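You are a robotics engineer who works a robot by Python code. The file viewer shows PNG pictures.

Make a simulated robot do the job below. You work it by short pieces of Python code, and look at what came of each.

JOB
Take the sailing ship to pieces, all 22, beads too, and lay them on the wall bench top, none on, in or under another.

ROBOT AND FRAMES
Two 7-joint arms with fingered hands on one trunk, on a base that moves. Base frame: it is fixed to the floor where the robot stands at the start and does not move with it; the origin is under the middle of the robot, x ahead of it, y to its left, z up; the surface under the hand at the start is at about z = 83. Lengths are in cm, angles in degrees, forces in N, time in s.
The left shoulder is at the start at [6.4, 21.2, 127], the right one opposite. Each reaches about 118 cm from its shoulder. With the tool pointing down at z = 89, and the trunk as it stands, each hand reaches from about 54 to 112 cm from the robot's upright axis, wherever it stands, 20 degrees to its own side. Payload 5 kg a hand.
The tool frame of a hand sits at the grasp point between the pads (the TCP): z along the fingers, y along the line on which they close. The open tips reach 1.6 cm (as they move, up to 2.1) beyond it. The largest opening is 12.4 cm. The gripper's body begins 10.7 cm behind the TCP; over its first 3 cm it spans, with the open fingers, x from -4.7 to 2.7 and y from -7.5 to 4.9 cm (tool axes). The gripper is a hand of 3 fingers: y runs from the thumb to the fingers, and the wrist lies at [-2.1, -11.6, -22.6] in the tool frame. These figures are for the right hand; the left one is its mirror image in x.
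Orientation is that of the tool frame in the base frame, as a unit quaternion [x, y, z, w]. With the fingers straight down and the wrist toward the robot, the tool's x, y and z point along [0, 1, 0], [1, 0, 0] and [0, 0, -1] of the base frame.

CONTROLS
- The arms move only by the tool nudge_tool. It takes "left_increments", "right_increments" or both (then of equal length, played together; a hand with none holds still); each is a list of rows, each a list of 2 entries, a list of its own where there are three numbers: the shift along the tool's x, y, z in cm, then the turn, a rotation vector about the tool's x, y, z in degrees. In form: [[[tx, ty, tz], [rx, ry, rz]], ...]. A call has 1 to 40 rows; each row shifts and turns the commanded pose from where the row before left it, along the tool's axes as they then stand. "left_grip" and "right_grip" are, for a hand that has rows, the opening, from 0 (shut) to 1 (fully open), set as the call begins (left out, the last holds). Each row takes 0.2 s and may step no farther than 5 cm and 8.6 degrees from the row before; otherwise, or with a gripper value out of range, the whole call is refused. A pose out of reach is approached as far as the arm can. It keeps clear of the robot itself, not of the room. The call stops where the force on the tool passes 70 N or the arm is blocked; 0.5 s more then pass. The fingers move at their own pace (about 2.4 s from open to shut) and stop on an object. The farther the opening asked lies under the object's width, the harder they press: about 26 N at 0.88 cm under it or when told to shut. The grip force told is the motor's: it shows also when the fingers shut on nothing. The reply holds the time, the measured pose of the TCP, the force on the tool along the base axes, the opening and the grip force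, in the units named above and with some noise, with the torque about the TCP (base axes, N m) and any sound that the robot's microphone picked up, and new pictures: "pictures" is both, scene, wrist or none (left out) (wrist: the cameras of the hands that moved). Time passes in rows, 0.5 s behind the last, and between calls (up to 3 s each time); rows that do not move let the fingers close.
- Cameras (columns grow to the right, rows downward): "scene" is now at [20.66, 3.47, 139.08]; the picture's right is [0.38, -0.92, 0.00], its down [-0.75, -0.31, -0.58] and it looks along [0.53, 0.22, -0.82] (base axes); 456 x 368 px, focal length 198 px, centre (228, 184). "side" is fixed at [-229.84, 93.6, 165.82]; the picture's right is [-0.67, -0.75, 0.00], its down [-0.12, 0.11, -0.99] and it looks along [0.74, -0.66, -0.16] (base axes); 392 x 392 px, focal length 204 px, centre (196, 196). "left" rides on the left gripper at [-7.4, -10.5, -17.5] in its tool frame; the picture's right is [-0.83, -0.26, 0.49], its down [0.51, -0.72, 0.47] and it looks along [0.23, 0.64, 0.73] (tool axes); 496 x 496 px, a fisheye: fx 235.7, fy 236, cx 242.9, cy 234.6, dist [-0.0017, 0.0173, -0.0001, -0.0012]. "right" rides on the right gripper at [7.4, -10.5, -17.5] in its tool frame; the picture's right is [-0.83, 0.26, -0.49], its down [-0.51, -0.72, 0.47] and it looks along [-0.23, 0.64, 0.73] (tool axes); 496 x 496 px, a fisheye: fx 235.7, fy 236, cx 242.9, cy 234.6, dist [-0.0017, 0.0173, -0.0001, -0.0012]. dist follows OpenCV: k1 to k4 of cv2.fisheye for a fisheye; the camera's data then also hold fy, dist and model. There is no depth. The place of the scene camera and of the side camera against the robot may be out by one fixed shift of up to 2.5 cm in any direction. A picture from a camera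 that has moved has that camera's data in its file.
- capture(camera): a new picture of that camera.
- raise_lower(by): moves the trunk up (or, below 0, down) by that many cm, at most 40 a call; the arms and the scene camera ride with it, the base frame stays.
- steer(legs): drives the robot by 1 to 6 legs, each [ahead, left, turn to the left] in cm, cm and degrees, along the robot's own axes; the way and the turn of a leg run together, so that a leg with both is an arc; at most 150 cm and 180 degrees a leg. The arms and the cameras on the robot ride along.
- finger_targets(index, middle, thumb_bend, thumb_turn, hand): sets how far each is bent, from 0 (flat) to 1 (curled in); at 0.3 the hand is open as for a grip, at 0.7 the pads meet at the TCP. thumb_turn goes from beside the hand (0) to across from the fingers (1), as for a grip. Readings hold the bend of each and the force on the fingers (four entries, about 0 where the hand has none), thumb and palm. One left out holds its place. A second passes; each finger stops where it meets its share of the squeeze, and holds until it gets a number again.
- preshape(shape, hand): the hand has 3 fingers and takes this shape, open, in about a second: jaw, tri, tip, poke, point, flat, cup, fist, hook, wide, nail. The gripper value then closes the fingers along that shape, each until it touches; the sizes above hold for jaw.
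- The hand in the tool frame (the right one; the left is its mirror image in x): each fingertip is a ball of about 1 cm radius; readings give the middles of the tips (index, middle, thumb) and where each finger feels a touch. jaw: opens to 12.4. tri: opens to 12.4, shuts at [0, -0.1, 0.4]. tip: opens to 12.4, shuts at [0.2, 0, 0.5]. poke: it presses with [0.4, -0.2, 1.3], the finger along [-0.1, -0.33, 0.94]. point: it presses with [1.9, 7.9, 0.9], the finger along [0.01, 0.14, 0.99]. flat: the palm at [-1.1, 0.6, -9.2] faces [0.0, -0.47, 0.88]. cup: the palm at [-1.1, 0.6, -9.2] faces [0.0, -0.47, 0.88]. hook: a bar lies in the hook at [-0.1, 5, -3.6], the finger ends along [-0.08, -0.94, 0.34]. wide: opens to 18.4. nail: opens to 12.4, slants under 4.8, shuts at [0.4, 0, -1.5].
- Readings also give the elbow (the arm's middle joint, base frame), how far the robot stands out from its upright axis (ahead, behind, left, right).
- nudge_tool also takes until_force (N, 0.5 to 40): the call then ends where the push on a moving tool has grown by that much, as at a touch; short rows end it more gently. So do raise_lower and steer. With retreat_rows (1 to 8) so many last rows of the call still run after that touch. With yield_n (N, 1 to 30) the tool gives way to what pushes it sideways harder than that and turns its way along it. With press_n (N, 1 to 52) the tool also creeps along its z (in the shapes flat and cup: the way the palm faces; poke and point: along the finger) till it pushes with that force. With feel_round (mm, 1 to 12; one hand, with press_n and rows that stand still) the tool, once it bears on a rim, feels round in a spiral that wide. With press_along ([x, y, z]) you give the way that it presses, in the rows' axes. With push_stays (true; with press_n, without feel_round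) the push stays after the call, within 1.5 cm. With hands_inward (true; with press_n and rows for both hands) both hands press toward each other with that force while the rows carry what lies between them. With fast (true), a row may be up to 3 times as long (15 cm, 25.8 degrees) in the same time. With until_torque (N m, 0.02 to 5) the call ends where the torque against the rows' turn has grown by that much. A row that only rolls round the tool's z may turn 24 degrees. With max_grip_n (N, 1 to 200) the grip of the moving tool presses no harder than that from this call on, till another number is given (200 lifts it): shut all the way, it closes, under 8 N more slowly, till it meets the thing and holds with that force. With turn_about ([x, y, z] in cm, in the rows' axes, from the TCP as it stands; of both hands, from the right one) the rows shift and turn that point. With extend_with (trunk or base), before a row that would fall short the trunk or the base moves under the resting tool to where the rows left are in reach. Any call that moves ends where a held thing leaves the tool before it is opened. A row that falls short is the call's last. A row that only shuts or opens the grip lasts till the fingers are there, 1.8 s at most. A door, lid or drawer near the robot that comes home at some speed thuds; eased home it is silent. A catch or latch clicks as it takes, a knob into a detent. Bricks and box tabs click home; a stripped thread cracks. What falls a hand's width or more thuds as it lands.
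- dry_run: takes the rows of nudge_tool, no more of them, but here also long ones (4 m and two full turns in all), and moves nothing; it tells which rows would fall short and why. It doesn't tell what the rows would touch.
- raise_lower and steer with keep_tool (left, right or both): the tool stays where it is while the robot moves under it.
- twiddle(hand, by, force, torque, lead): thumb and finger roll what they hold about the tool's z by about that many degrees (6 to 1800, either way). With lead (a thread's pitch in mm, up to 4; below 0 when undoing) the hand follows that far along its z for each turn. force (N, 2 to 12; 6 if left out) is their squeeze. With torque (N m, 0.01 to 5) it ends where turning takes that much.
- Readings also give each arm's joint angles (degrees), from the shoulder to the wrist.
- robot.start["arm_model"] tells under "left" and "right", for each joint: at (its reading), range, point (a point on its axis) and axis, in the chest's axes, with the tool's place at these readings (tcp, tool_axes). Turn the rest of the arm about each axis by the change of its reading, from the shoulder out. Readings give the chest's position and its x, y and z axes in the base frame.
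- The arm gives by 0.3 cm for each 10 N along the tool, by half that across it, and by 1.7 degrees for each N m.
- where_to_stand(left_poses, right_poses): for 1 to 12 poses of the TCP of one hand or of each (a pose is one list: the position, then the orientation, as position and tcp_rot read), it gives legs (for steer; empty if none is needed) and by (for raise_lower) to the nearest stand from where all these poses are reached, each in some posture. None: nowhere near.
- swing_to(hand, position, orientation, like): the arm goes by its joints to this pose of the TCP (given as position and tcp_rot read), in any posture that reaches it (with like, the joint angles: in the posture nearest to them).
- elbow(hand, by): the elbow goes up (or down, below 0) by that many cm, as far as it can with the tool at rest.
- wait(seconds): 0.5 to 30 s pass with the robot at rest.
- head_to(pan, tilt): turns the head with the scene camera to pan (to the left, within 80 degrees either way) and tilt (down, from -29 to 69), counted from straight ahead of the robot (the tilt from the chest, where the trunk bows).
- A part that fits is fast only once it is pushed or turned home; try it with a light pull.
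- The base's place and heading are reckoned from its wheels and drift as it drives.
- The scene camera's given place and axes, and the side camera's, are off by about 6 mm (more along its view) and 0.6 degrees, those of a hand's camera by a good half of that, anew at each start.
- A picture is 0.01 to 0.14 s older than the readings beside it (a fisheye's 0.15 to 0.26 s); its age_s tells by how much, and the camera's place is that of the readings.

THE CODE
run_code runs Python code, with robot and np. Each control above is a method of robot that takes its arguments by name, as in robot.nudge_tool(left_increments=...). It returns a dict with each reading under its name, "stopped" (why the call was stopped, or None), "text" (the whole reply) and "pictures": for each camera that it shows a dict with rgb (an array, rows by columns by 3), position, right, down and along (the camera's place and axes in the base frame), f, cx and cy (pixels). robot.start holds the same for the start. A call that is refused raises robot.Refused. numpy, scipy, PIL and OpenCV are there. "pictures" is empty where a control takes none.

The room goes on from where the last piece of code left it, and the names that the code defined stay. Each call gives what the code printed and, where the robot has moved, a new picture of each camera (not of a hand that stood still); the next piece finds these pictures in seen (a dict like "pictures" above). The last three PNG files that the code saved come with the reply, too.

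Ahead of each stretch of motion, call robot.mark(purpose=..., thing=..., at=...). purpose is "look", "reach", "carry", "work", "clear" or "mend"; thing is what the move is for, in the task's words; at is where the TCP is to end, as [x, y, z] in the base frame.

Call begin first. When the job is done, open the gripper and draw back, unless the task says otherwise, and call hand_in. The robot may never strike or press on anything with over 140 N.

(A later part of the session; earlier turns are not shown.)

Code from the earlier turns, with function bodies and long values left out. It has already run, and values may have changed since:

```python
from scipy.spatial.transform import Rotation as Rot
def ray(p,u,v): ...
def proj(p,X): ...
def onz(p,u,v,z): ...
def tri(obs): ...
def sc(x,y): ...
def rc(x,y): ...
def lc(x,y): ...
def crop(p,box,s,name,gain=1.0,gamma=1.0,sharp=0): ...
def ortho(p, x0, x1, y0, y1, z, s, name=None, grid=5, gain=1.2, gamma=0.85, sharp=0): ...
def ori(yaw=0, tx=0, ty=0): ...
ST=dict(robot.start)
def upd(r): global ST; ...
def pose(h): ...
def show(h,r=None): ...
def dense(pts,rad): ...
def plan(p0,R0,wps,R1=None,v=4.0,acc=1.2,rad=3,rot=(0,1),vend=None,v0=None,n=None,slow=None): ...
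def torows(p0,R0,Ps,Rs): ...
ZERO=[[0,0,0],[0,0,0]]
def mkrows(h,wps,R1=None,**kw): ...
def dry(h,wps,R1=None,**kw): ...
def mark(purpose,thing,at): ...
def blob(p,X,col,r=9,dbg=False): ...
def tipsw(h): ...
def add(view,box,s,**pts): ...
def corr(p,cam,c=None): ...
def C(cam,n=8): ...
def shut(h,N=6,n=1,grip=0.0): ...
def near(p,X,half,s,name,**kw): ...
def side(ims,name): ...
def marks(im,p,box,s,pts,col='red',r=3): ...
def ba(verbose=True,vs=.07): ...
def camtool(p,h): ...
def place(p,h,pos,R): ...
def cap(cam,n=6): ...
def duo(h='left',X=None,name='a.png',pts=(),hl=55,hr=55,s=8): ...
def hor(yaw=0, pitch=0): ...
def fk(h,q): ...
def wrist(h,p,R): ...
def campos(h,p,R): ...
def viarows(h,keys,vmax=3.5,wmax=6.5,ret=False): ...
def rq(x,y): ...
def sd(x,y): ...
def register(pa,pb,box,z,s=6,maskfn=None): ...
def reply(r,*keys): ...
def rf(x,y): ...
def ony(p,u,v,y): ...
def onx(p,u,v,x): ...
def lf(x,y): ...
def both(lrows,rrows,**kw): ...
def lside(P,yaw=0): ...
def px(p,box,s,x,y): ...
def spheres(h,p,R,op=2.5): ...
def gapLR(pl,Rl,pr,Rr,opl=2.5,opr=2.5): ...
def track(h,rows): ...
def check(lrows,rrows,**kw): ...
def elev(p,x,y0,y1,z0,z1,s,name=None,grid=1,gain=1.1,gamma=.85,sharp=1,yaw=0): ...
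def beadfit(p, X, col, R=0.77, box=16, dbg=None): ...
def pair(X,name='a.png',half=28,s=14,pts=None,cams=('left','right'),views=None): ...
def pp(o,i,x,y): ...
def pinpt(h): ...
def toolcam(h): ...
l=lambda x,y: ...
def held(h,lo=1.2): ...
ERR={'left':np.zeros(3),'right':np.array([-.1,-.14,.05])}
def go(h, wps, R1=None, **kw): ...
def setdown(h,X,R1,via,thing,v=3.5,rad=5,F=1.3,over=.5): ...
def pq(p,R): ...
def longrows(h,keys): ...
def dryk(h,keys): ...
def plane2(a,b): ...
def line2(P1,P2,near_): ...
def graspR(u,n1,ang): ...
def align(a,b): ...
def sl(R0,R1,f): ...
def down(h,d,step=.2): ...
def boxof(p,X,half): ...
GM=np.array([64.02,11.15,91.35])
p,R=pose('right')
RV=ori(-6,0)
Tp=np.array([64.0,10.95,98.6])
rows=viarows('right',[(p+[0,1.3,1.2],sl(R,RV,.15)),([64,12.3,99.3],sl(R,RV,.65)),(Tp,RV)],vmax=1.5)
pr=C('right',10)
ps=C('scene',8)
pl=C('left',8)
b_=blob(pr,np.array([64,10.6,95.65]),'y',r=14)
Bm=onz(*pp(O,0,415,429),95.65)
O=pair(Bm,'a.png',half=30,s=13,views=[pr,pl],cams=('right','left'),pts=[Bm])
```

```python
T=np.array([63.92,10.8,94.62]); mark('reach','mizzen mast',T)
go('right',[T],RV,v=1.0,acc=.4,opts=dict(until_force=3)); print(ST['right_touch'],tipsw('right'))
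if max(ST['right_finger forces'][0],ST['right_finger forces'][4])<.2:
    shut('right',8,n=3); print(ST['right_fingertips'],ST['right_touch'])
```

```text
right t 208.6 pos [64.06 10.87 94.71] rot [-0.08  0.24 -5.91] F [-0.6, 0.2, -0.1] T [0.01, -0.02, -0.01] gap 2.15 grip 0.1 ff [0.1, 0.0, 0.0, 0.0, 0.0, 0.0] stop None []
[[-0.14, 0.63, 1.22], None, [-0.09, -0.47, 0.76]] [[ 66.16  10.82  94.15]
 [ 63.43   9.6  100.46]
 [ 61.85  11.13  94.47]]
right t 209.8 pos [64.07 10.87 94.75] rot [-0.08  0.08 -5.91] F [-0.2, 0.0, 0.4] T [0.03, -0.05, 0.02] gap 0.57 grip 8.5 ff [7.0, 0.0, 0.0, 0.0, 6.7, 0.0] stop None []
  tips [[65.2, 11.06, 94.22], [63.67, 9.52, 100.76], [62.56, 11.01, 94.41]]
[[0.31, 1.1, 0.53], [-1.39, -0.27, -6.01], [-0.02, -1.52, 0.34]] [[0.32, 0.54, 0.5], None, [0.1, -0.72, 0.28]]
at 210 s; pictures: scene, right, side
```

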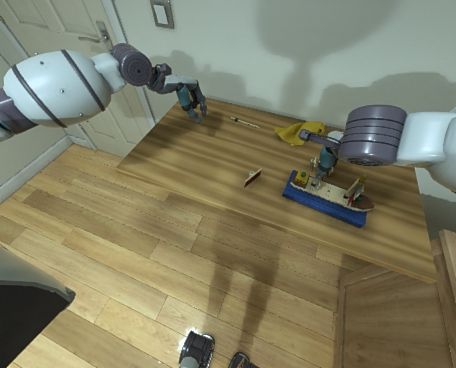

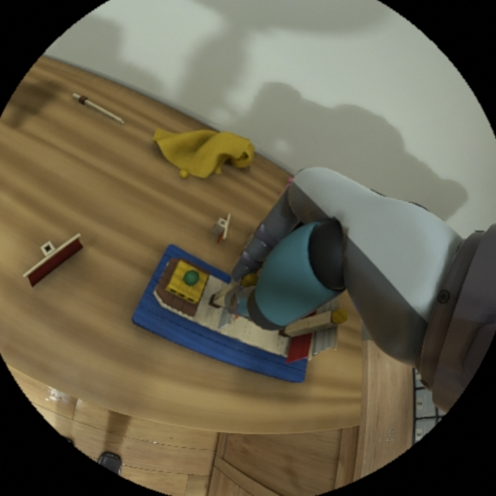

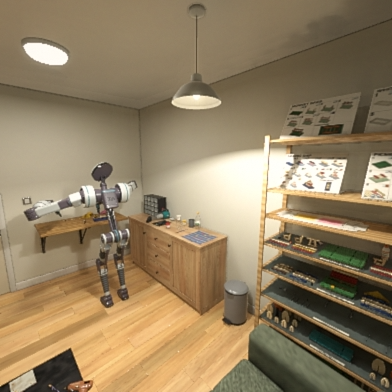

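```python
p=pose('right')[0]; mark('carry','mizzen mast',p+[0,0,1.0])
go('right',[p+[0,0,1.0]],v=.3,acc=.2,hold=3,opts=dict(until_force=7)); print(ST['right_fingertips'],ST['right_touch'],ST['right_mean force'])
pr=C('right',10); ps=C('scene',8)
O=pair([64,10.7,92],'a.png',half=50,s=8,views=[pr,ps],cams=('right','scene'),pts=[[64.0,10.6,96.65],[64.1,10.7,89.65]])
```

```text
right t 211.6 pos [64.03 10.92 95.63] rot [-0.08  0.08 -5.91] F [-0.2, 0.1, -1.1] T [0.01, -0.01, -0.04] gap 0.41 grip 7.4 ff [6.3, 0.0, 0.0, 0.0, 5.9, 0.0] stop None []
[[0.3, 0.82, 0.47], [-1.26, -0.3, -7.05], [0.03, -1.38, 0.28]] [[0.37, 0.45, 0.48], None, [-0.02, -0.75, 0.3]] [0.52, 0.26, -0.41]
right mark at 606 300
right mark at 333 445
scene mark at 1261 326
scene mark at 1187 439
at 212 s; pictures: scene, right, side, a.png
```

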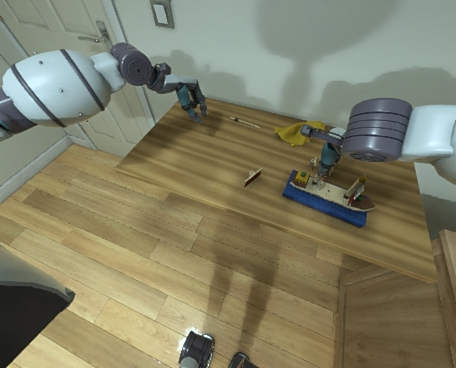

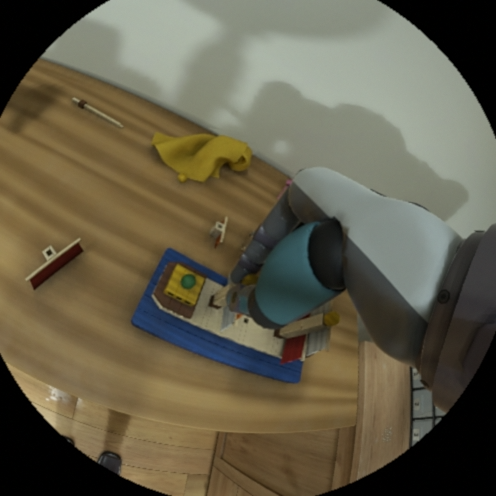

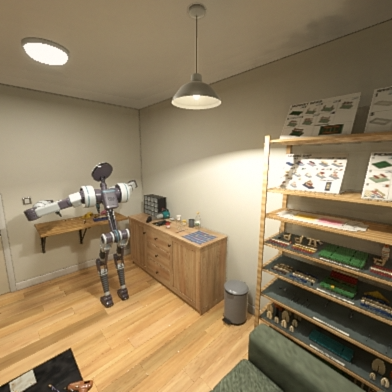

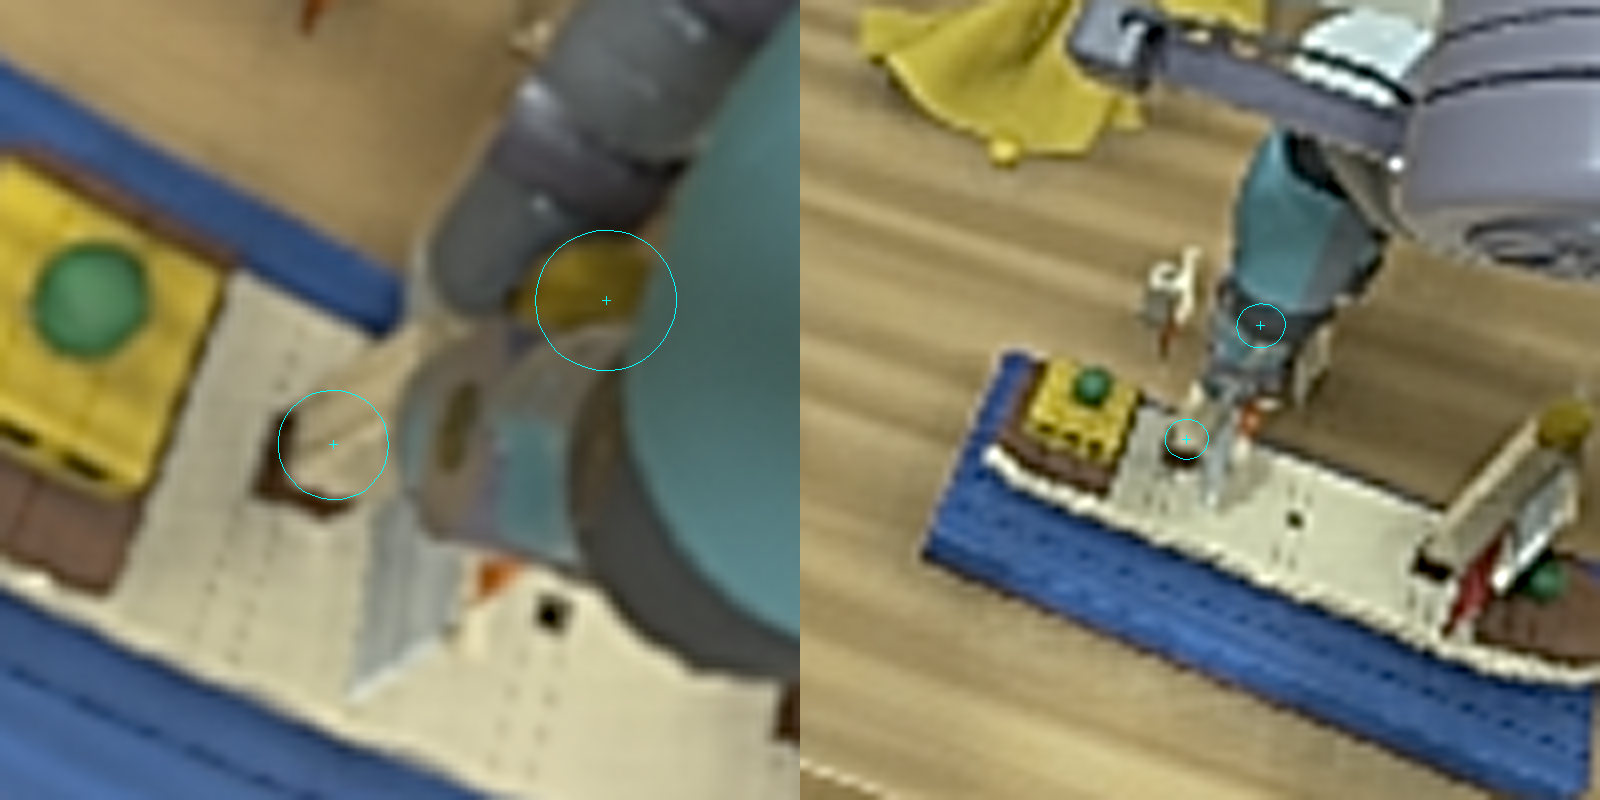

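```python
for z in (89.3,89.8): print('wing corner',onz(*pp(O,0,350,700),z))
for z in (88.05,88.6,89): print('collar corner',onz(*pp(O,0,253,493),z))
print('lower yard end',onz(*pp(O,0,462,650),92.8))
print(tri([pp(O,0,350,700),pp(O,1,1208,505)]))
O=pair([64,10.7,92],'a.png',half=30,s=13,views=[pr,ps],cams=('right','scene'),pts=[[64.0,10.6,96.65]])
```

```text
wing corner [60.77  9.46 89.3 ]
wing corner [60.64  9.66 89.8 ]
collar corner [63.57 11.13 88.05]
collar corner [63.37 11.31 88.6 ]
collar corner [63.23 11.44 89.  ]
lower yard end [60.9   9.63 92.8 ]
(array([60.5 ,  9.83, 90.51]), array([0.12, 0.12]))
right mark at 725 228
scene mark at 1269 270
at 212 s; pictures: a.png
```

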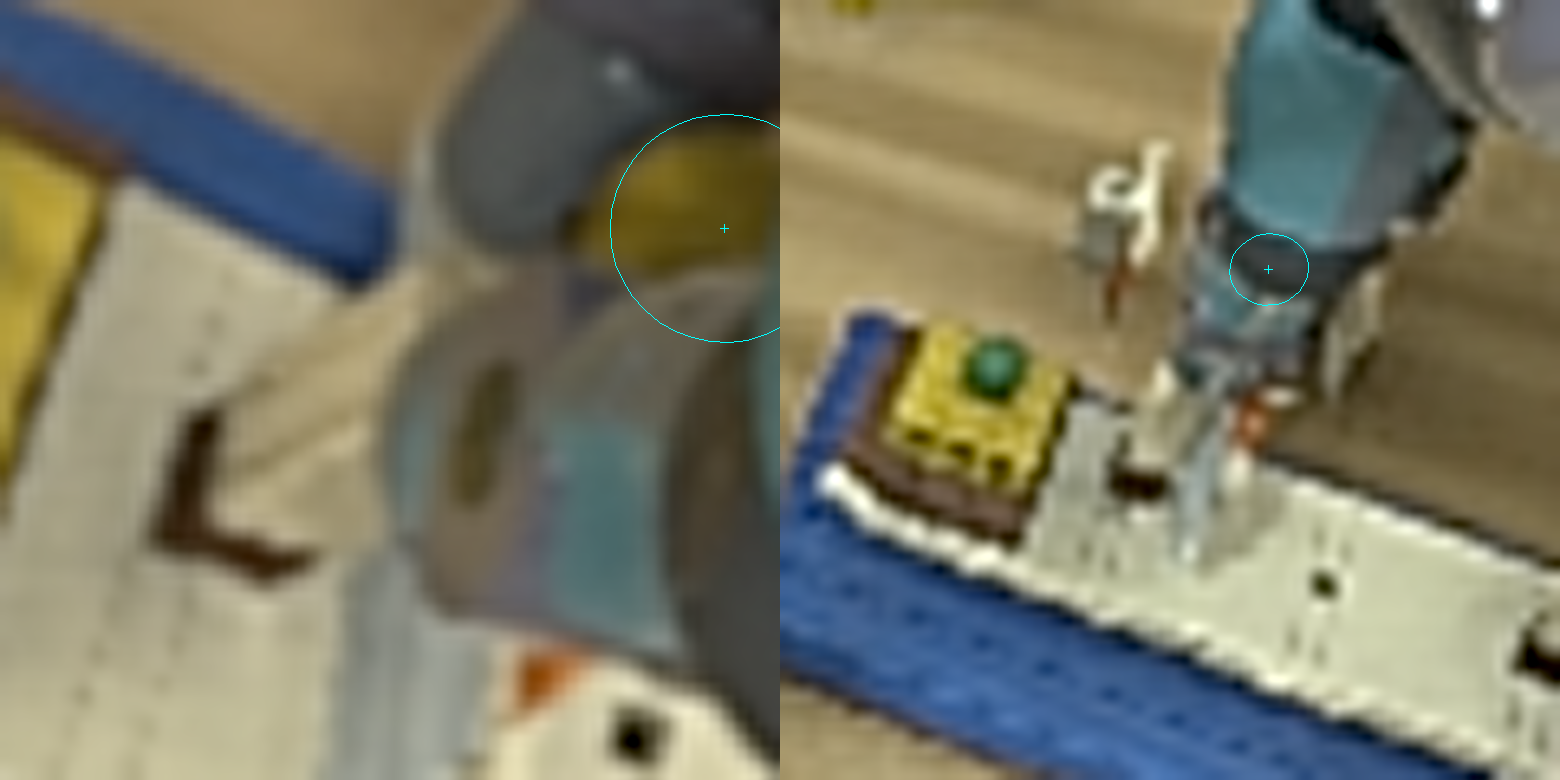

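```python
p=pose('right')[0]; mark('carry','mizzen mast',p+[0,0,3.2])
go('right',[p+[0,-.05,3.2]],v=.6,acc=.25,hold=2,opts=dict(until_force=5,max_grip_n=6)); print(ST['right_fingertips'],ST['right_touch'],ST['right_mean force'])
pr=C('right',10); ps=C('scene',8)
O=pair([64,10.7,94],'a.png',half=40,s=10,views=[pr,ps],cams=('right','scene'),pts=[[64.0,10.6,99.7],[64.1,10.7,92.6],[64.1,10.7,89.8]])
```

```text
right t 213.8 pos [63.99 10.85 98.78] rot [-0.08  0.08 -5.91] F [-0.7, 0.4, 0.2] T [0.01, -0.01, 0.02] gap 0.34 grip 6.5 ff [4.5, 0.0, 0.1, 0.0, 4.6, 0.0] stop None []
[[0.46, 0.91, 0.48], [-1.26, -0.3, -7.05], [0.03, -1.38, 0.28]] [[0.26, 0.5, 0.47], None, [0.02, -0.79, 0.23]] [-0.22, -0.38, 0.16]
right mark at 696 252
right mark at 355 435
right mark at 261 489
scene mark at 1291 284
scene mark at 1189 441
scene mark at 1155 496
at 214 s; pictures: scene, right, side, a.png
```

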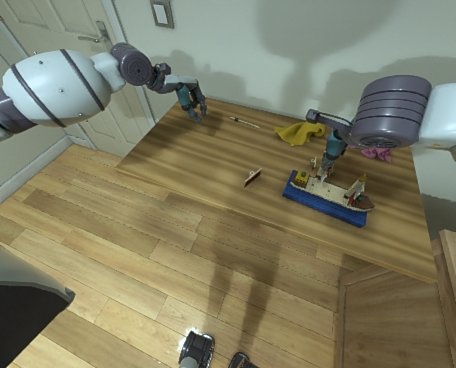

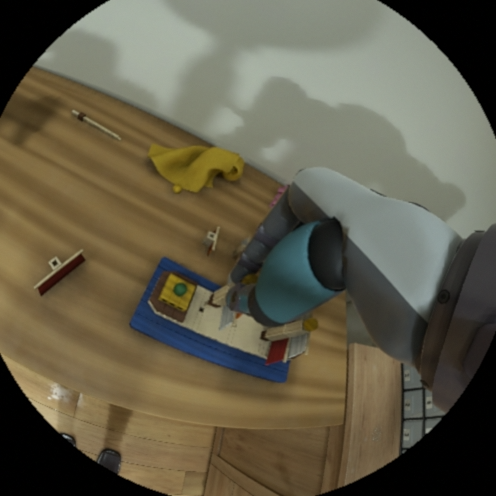

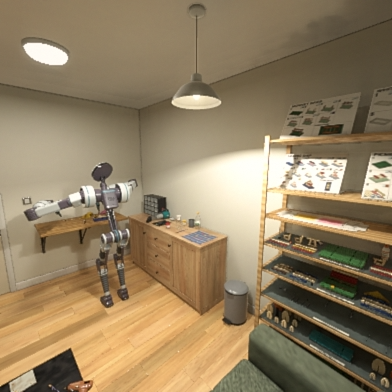

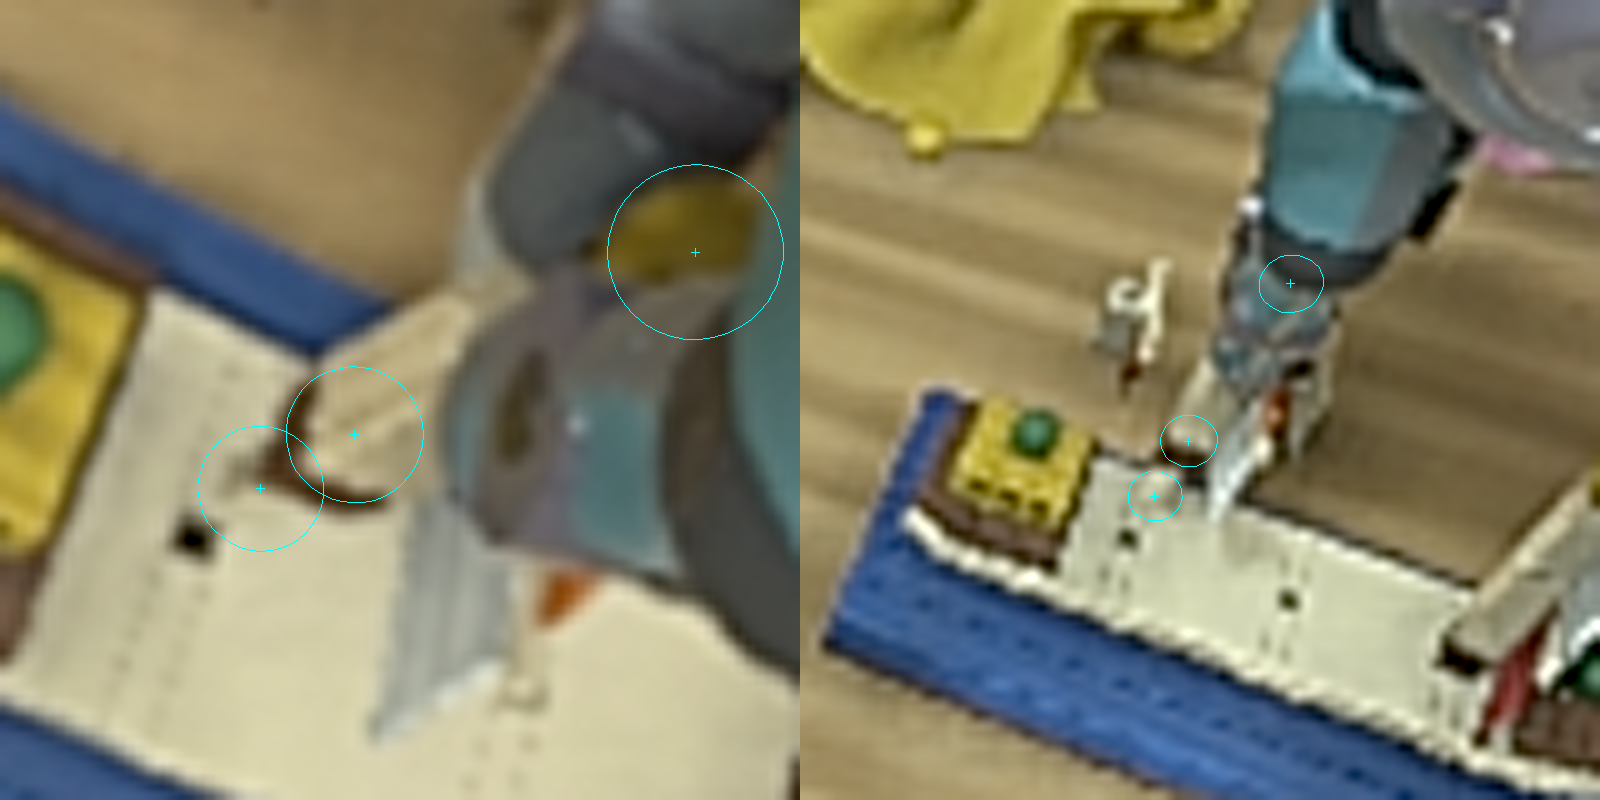

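```python
def Rx(a): return Rot.from_euler('x',a,degrees=True).as_matrix()
def Rz(a): return Rot.from_euler('z',a,degrees=True).as_matrix()
RH=Rx(48)@ori(-10); pR,RR=pose('right'); pL,RL=pose('left')
Lm=9.25; Fp=np.array([80,45.2,83.45])
arc=lambda ph,L=Lm,F=Fp: F+L*np.array([0,-np.sin(np.radians(ph)),np.cos(np.radians(ph))])
rrows,Ps,Rs=viarows('right',[([69,18,100],sl(RR,RH,.15)),([78.5,34,94.5],sl(RR,RH,.85)),(arc(48)+[0,0,.7],RH)],vmax=3,ret=True)
P2=np.array([arc(48)+[0,0,.1]]+[arc(a) for a in (52,56.5,61,65.5,70,74,77)])
rrows+=torows(Ps[-1],Rs[-1],P2,np.array([RH]*len(P2)))
LH=ori(0,-30)
lrows=[ZERO]*8+viarows('left',[([80,51,91],LH)],vmax=1.5)
print(len(rrows),len(lrows)); ok,g=check(lrows,rrows,opl=1.9,opr=1.3)
if ok and g>2:
    mark('carry','mizzen mast',P2[-1])
    r=both(lrows,rrows+[ZERO]*2,left_grip=.17); print(ST['right_fingertips'],ST['right_touch'])
    pl=C('left',8); pr=C('right',8)
    O=pair([80,40,84.3],'a.png',half=80,s=5,views=[pl,pr],pts=[[80,45.2,83.45]])
```

```text
23 18
gaps [30. 29. 28. 26. 24. 23. 23. 22. 22. 20. 18. 15. 13. 11. 11. 10. 11. 11. 12. 12. 12. 13. 13.]
every row is in reach
left t 219.2 pos [79.73 51.18 91.01] rot [-29.49   0.     0.16] F [-0.4, -0.2, -0.1] T [0.02, 0.01, 0.0] gap 2.27 grip 0.1 ff [0.1, 0.0, 0.1, 0.0, 0.0, 0.0] stop None []
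right t 219.2 pos [80.13 36.13 85.68] rot [48.08  4.26 -9.78] F [0.3, -0.8, 0.3] T [0.0, -0.05, -0.01] gap 0.17 grip 3.0 ff [2.6, 0.0, 0.0, 0.0, 2.8, 0.0] stop None []
[[0.29, 0.95, 0.57], [-1.22, -0.38, -6.65], [-0.05, -1.39, 0.37]] [[0.11, 0.58, 0.71], None, [-0.09, -1.08, 0.63]]
left mark at 213 479
right mark at 1015 420
at 219 s; pictures: scene, right, left, side, a.png
```

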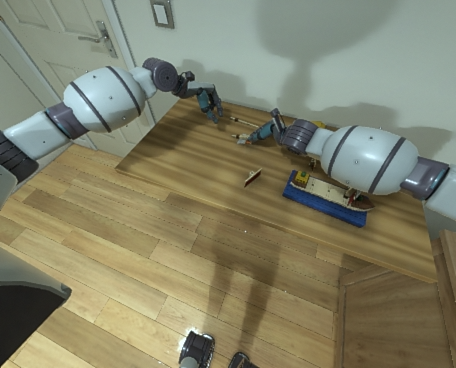

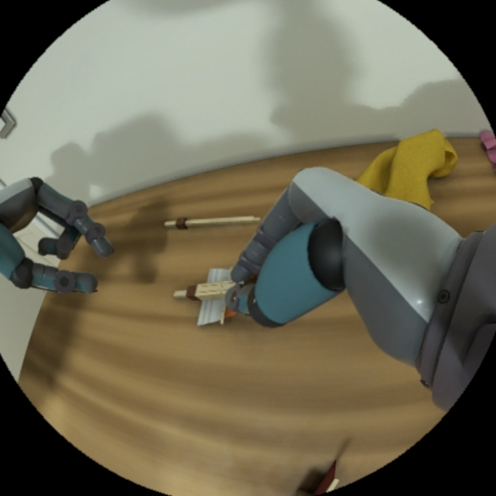

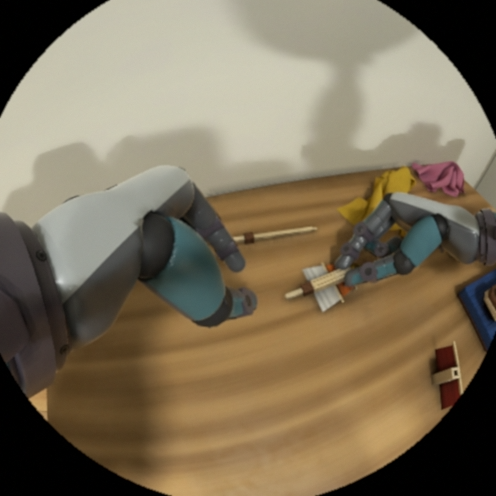

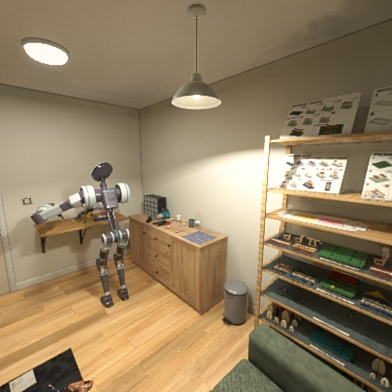

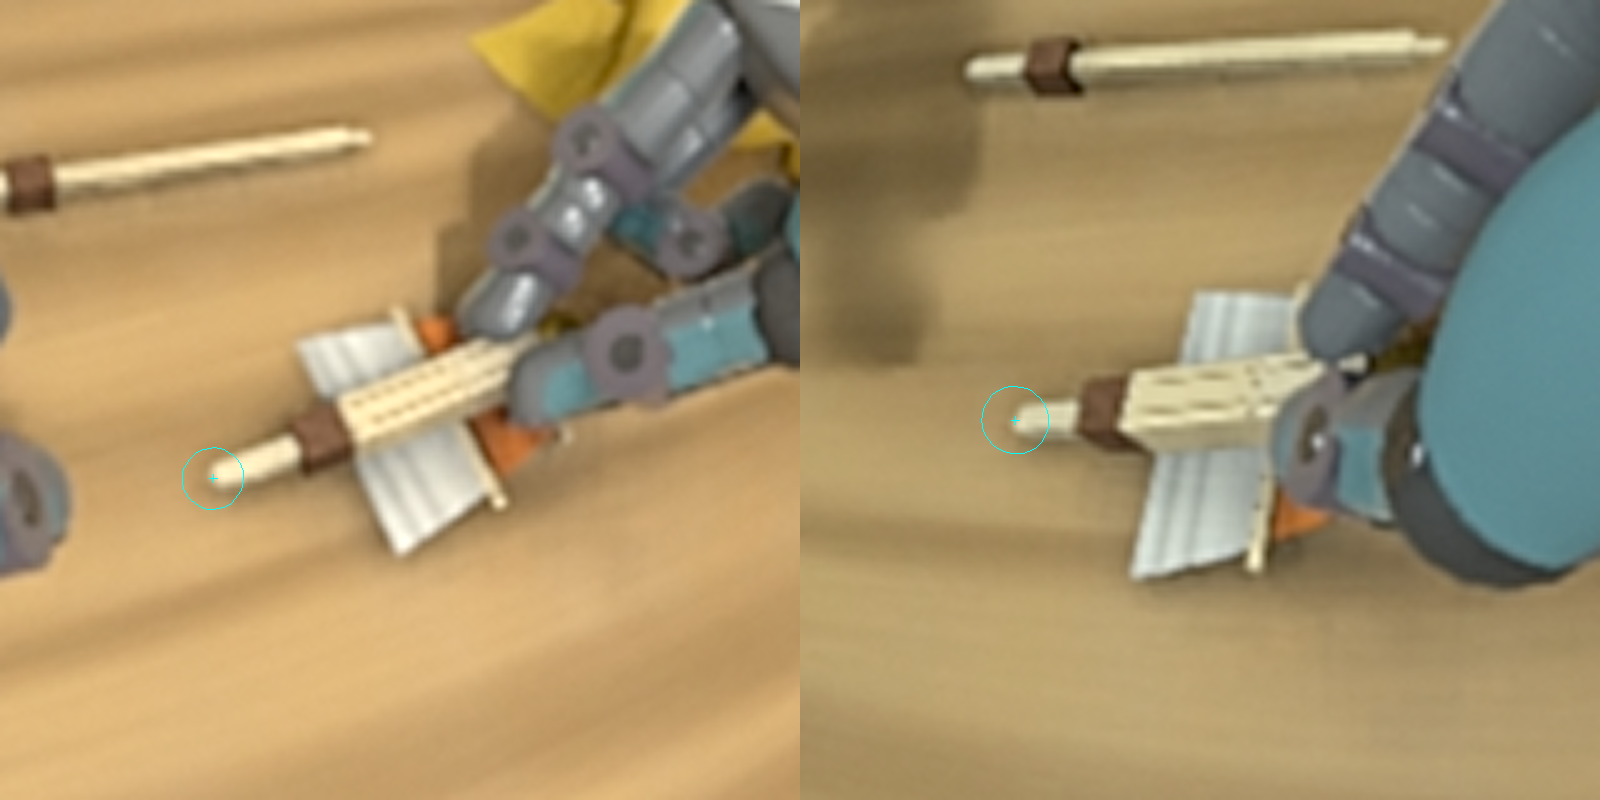

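```python
p=pose('right')[0]; mark('carry','mizzen mast',p+[0,-.1,-1.0])
go('right',[p+[0,-.15,-1.3]],v=.25,opts=dict(until_force=2.2),hold=0); print(ST['right_fingertips'],ST['right_touch'])
pl=C('left',8); pr=C('right',8)
O=pair([80,40,84.0],'a.png',half=57,s=7,views=[pl,pr],pts=[[80,42.3,84]])
```

```text
right t 221.0 pos [80.16 36.21 85.32] rot [48.32  3.68 -9.28] F [0.1, 0.0, -0.3] T [-0.02, 0.01, 0.05] gap 0.14 grip 3.0 ff [2.6, 0.0, 0.1, 0.1, 2.7, 0.0] stop None []
[[0.29, 0.95, 0.57], [-1.26, -0.43, -6.51], [-0.05, -1.39, 0.37]] [[0.17, 0.59, 0.82], None, [-0.17, -1.08, 0.56]]
left mark at 298 443
right mark at 1068 409
at 221 s; hardest press of base, trunk or arm so far: 43 N; pictures: scene, right, left, side, a.png
```

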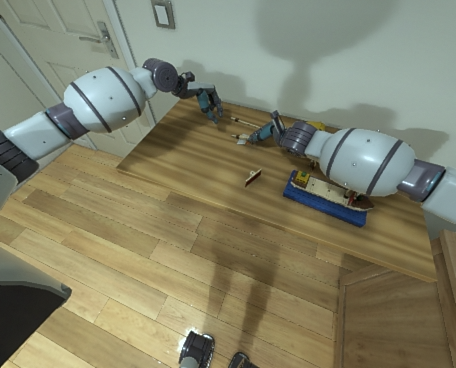

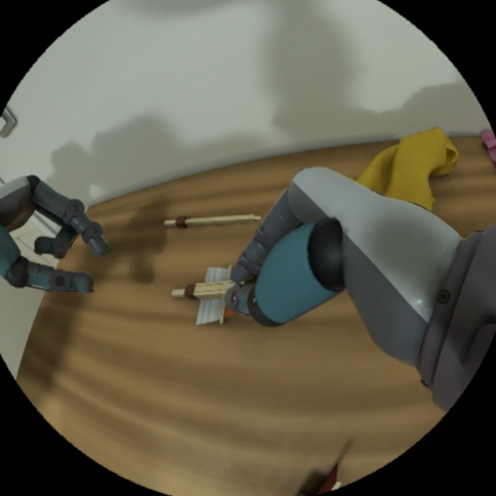

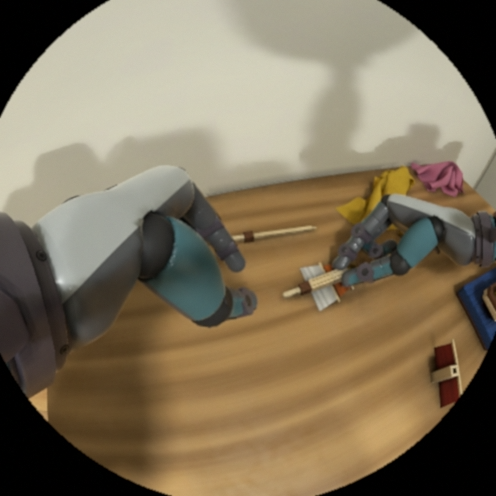

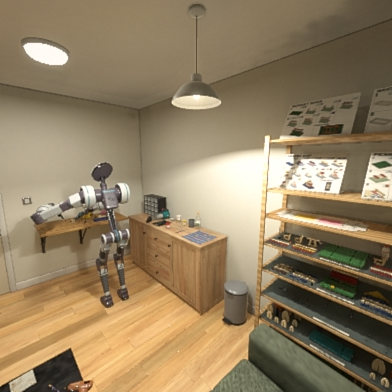

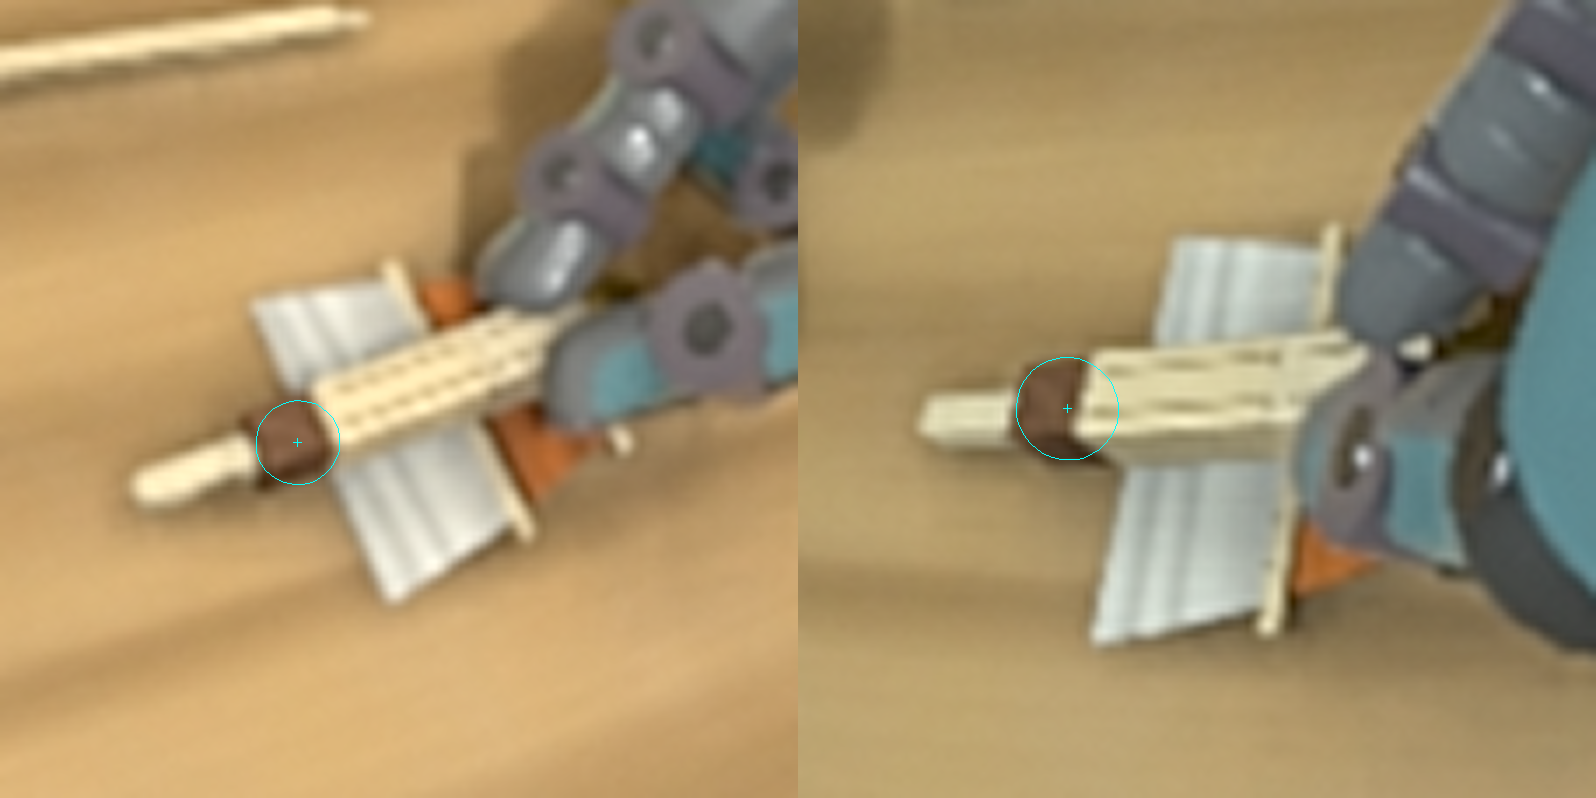

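```python
J,tcp,Rt=fk('right',ST['right_joint angles']); print(J.round(1),tcp,ST['right_elbow'],ST['right_joint angles'])
ps=C('scene',8); pd=cap('side',8)
crop(ps,(250,90,456,260),6,'a.png',1.1,.9,1)
crop(pd,(30,170,170,260),9,'b.png',1.2,.85,1)
crop(pl,(300,130,496,420),4,'c.png',1.2,.85,1)
```

```text
[[  5.9   6.  127. ]
 [  5.9  -2.4 127. ]
 [ 18.2  -8.2 122.5]
 [ 48.2 -18.5 111.2]
 [ 56.7  -7.4 106.9]
 [ 68.2  19.5 100.1]
 [ 71.5  22.4  96.7]] [80.17 36.35 85.23] [48.34, -18.71, 111.08] [94.1, 23.7, -94.6, 87.8, -147.5, 33.3, -62.0]
at 221 s; hardest press of base, trunk or arm so far: 43 N; pictures: a.png, b.png, c.png
```

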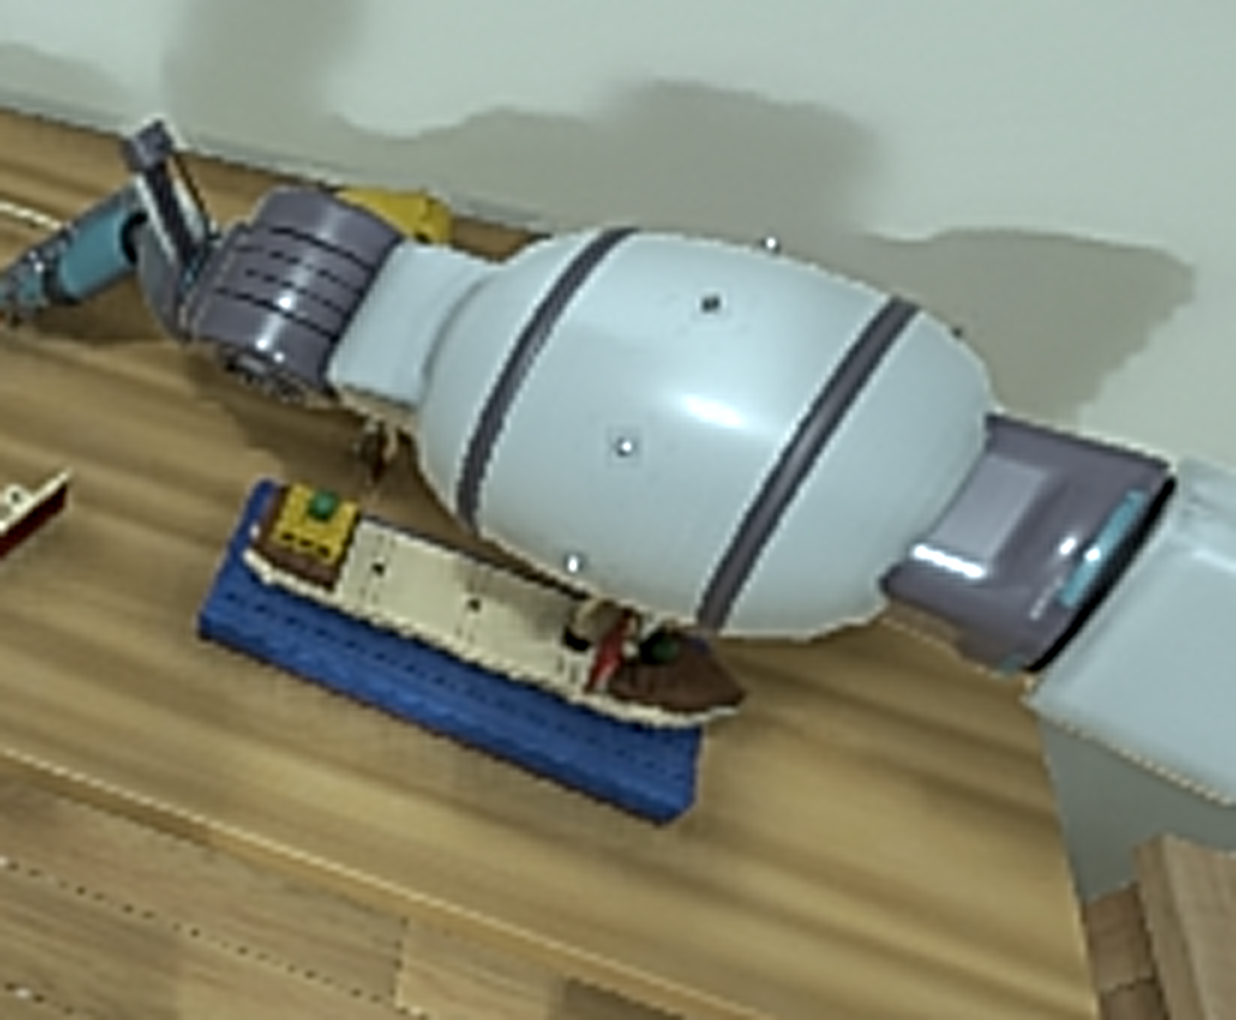

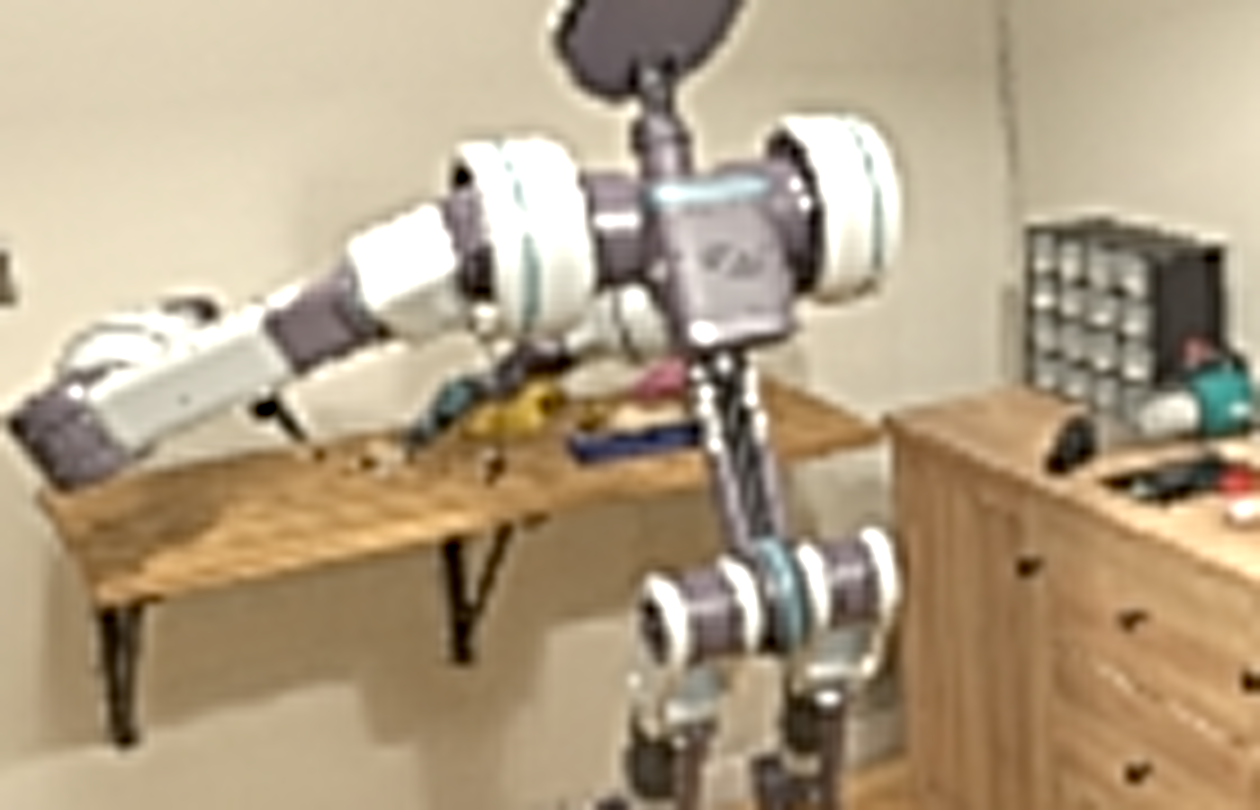

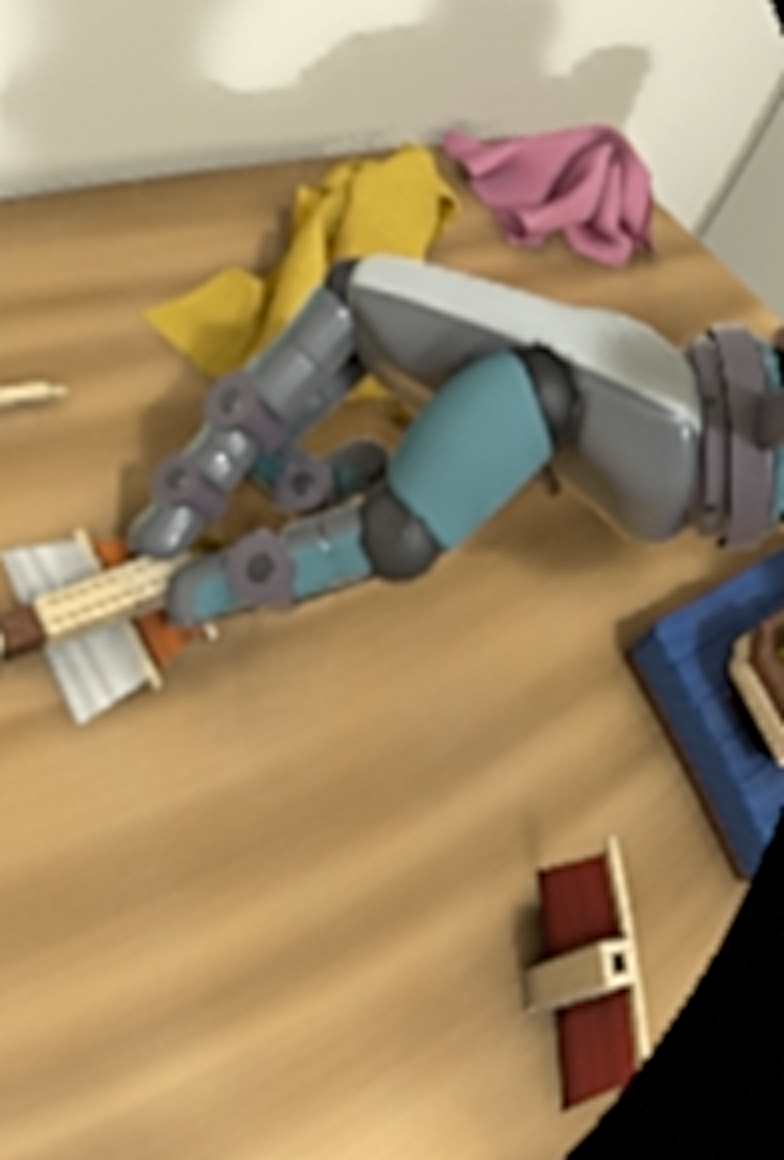

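```python
pR,RR=pose('right'); RP=ori(0,28)
T=np.array([80.1,39.0,86.3]); mark('mend','mizzen mast lower sail',T)
rows=[[(RR.T@np.array([0,.15,1.05])).tolist(),[0,0,0]],ZERO]+viarows('right',[(pR+[0,.6,1.3],sl(RR,RP,.45)),(T,RP)],vmax=1.2)
r=upd(robot.nudge_tool(right_increments=rows+[ZERO]*3,right_grip=.16)); show('right'); ERR['right']=np.zeros(3)
def foreclear(h,X):
    J=fk(h,ST[h+'_joint angles'])[0]; t=np.linspace(0,1,21); P=J[4]+t[:,None]*(J[5]-J[4]); rad=np.interp(t,[0,.15,.4,.65,.8,1],[5,6.8,7.3,6.3,4.5,5])
    return (np.linalg.norm(P-np.array(X),axis=1)-rad).min()
print('forearm to fore bead',foreclear('right',[63.3,.6,98]))
pl=C('left',8); pr=C('right',8); ps=C('scene',8)
O=pair([80,40,84.0],'a.png',half=57,s=7,views=[pl,pr],pts=[[80,42.3,84]])
crop(ps,(250,90,456,260),6,'b.png',1.1,.9,1)
```

```text
right t 223.6 pos [80.23 38.96 86.27] rot [27.5   0.49 -0.57] F [-0.2, 0.0, 0.3] T [0.04, -0.01, 0.0] gap 1.85 grip 0.0 ff [0.0, 0.0, 0.0, 0.0, 0.0, 0.0] stop None []
forearm to fore bead 8.083490692887041
left mark at 298 442
right mark at 1047 359
at 224 s; hardest press of base, trunk or arm so far: 43 N; pictures: scene, right, left, side, a.png, b.png
```

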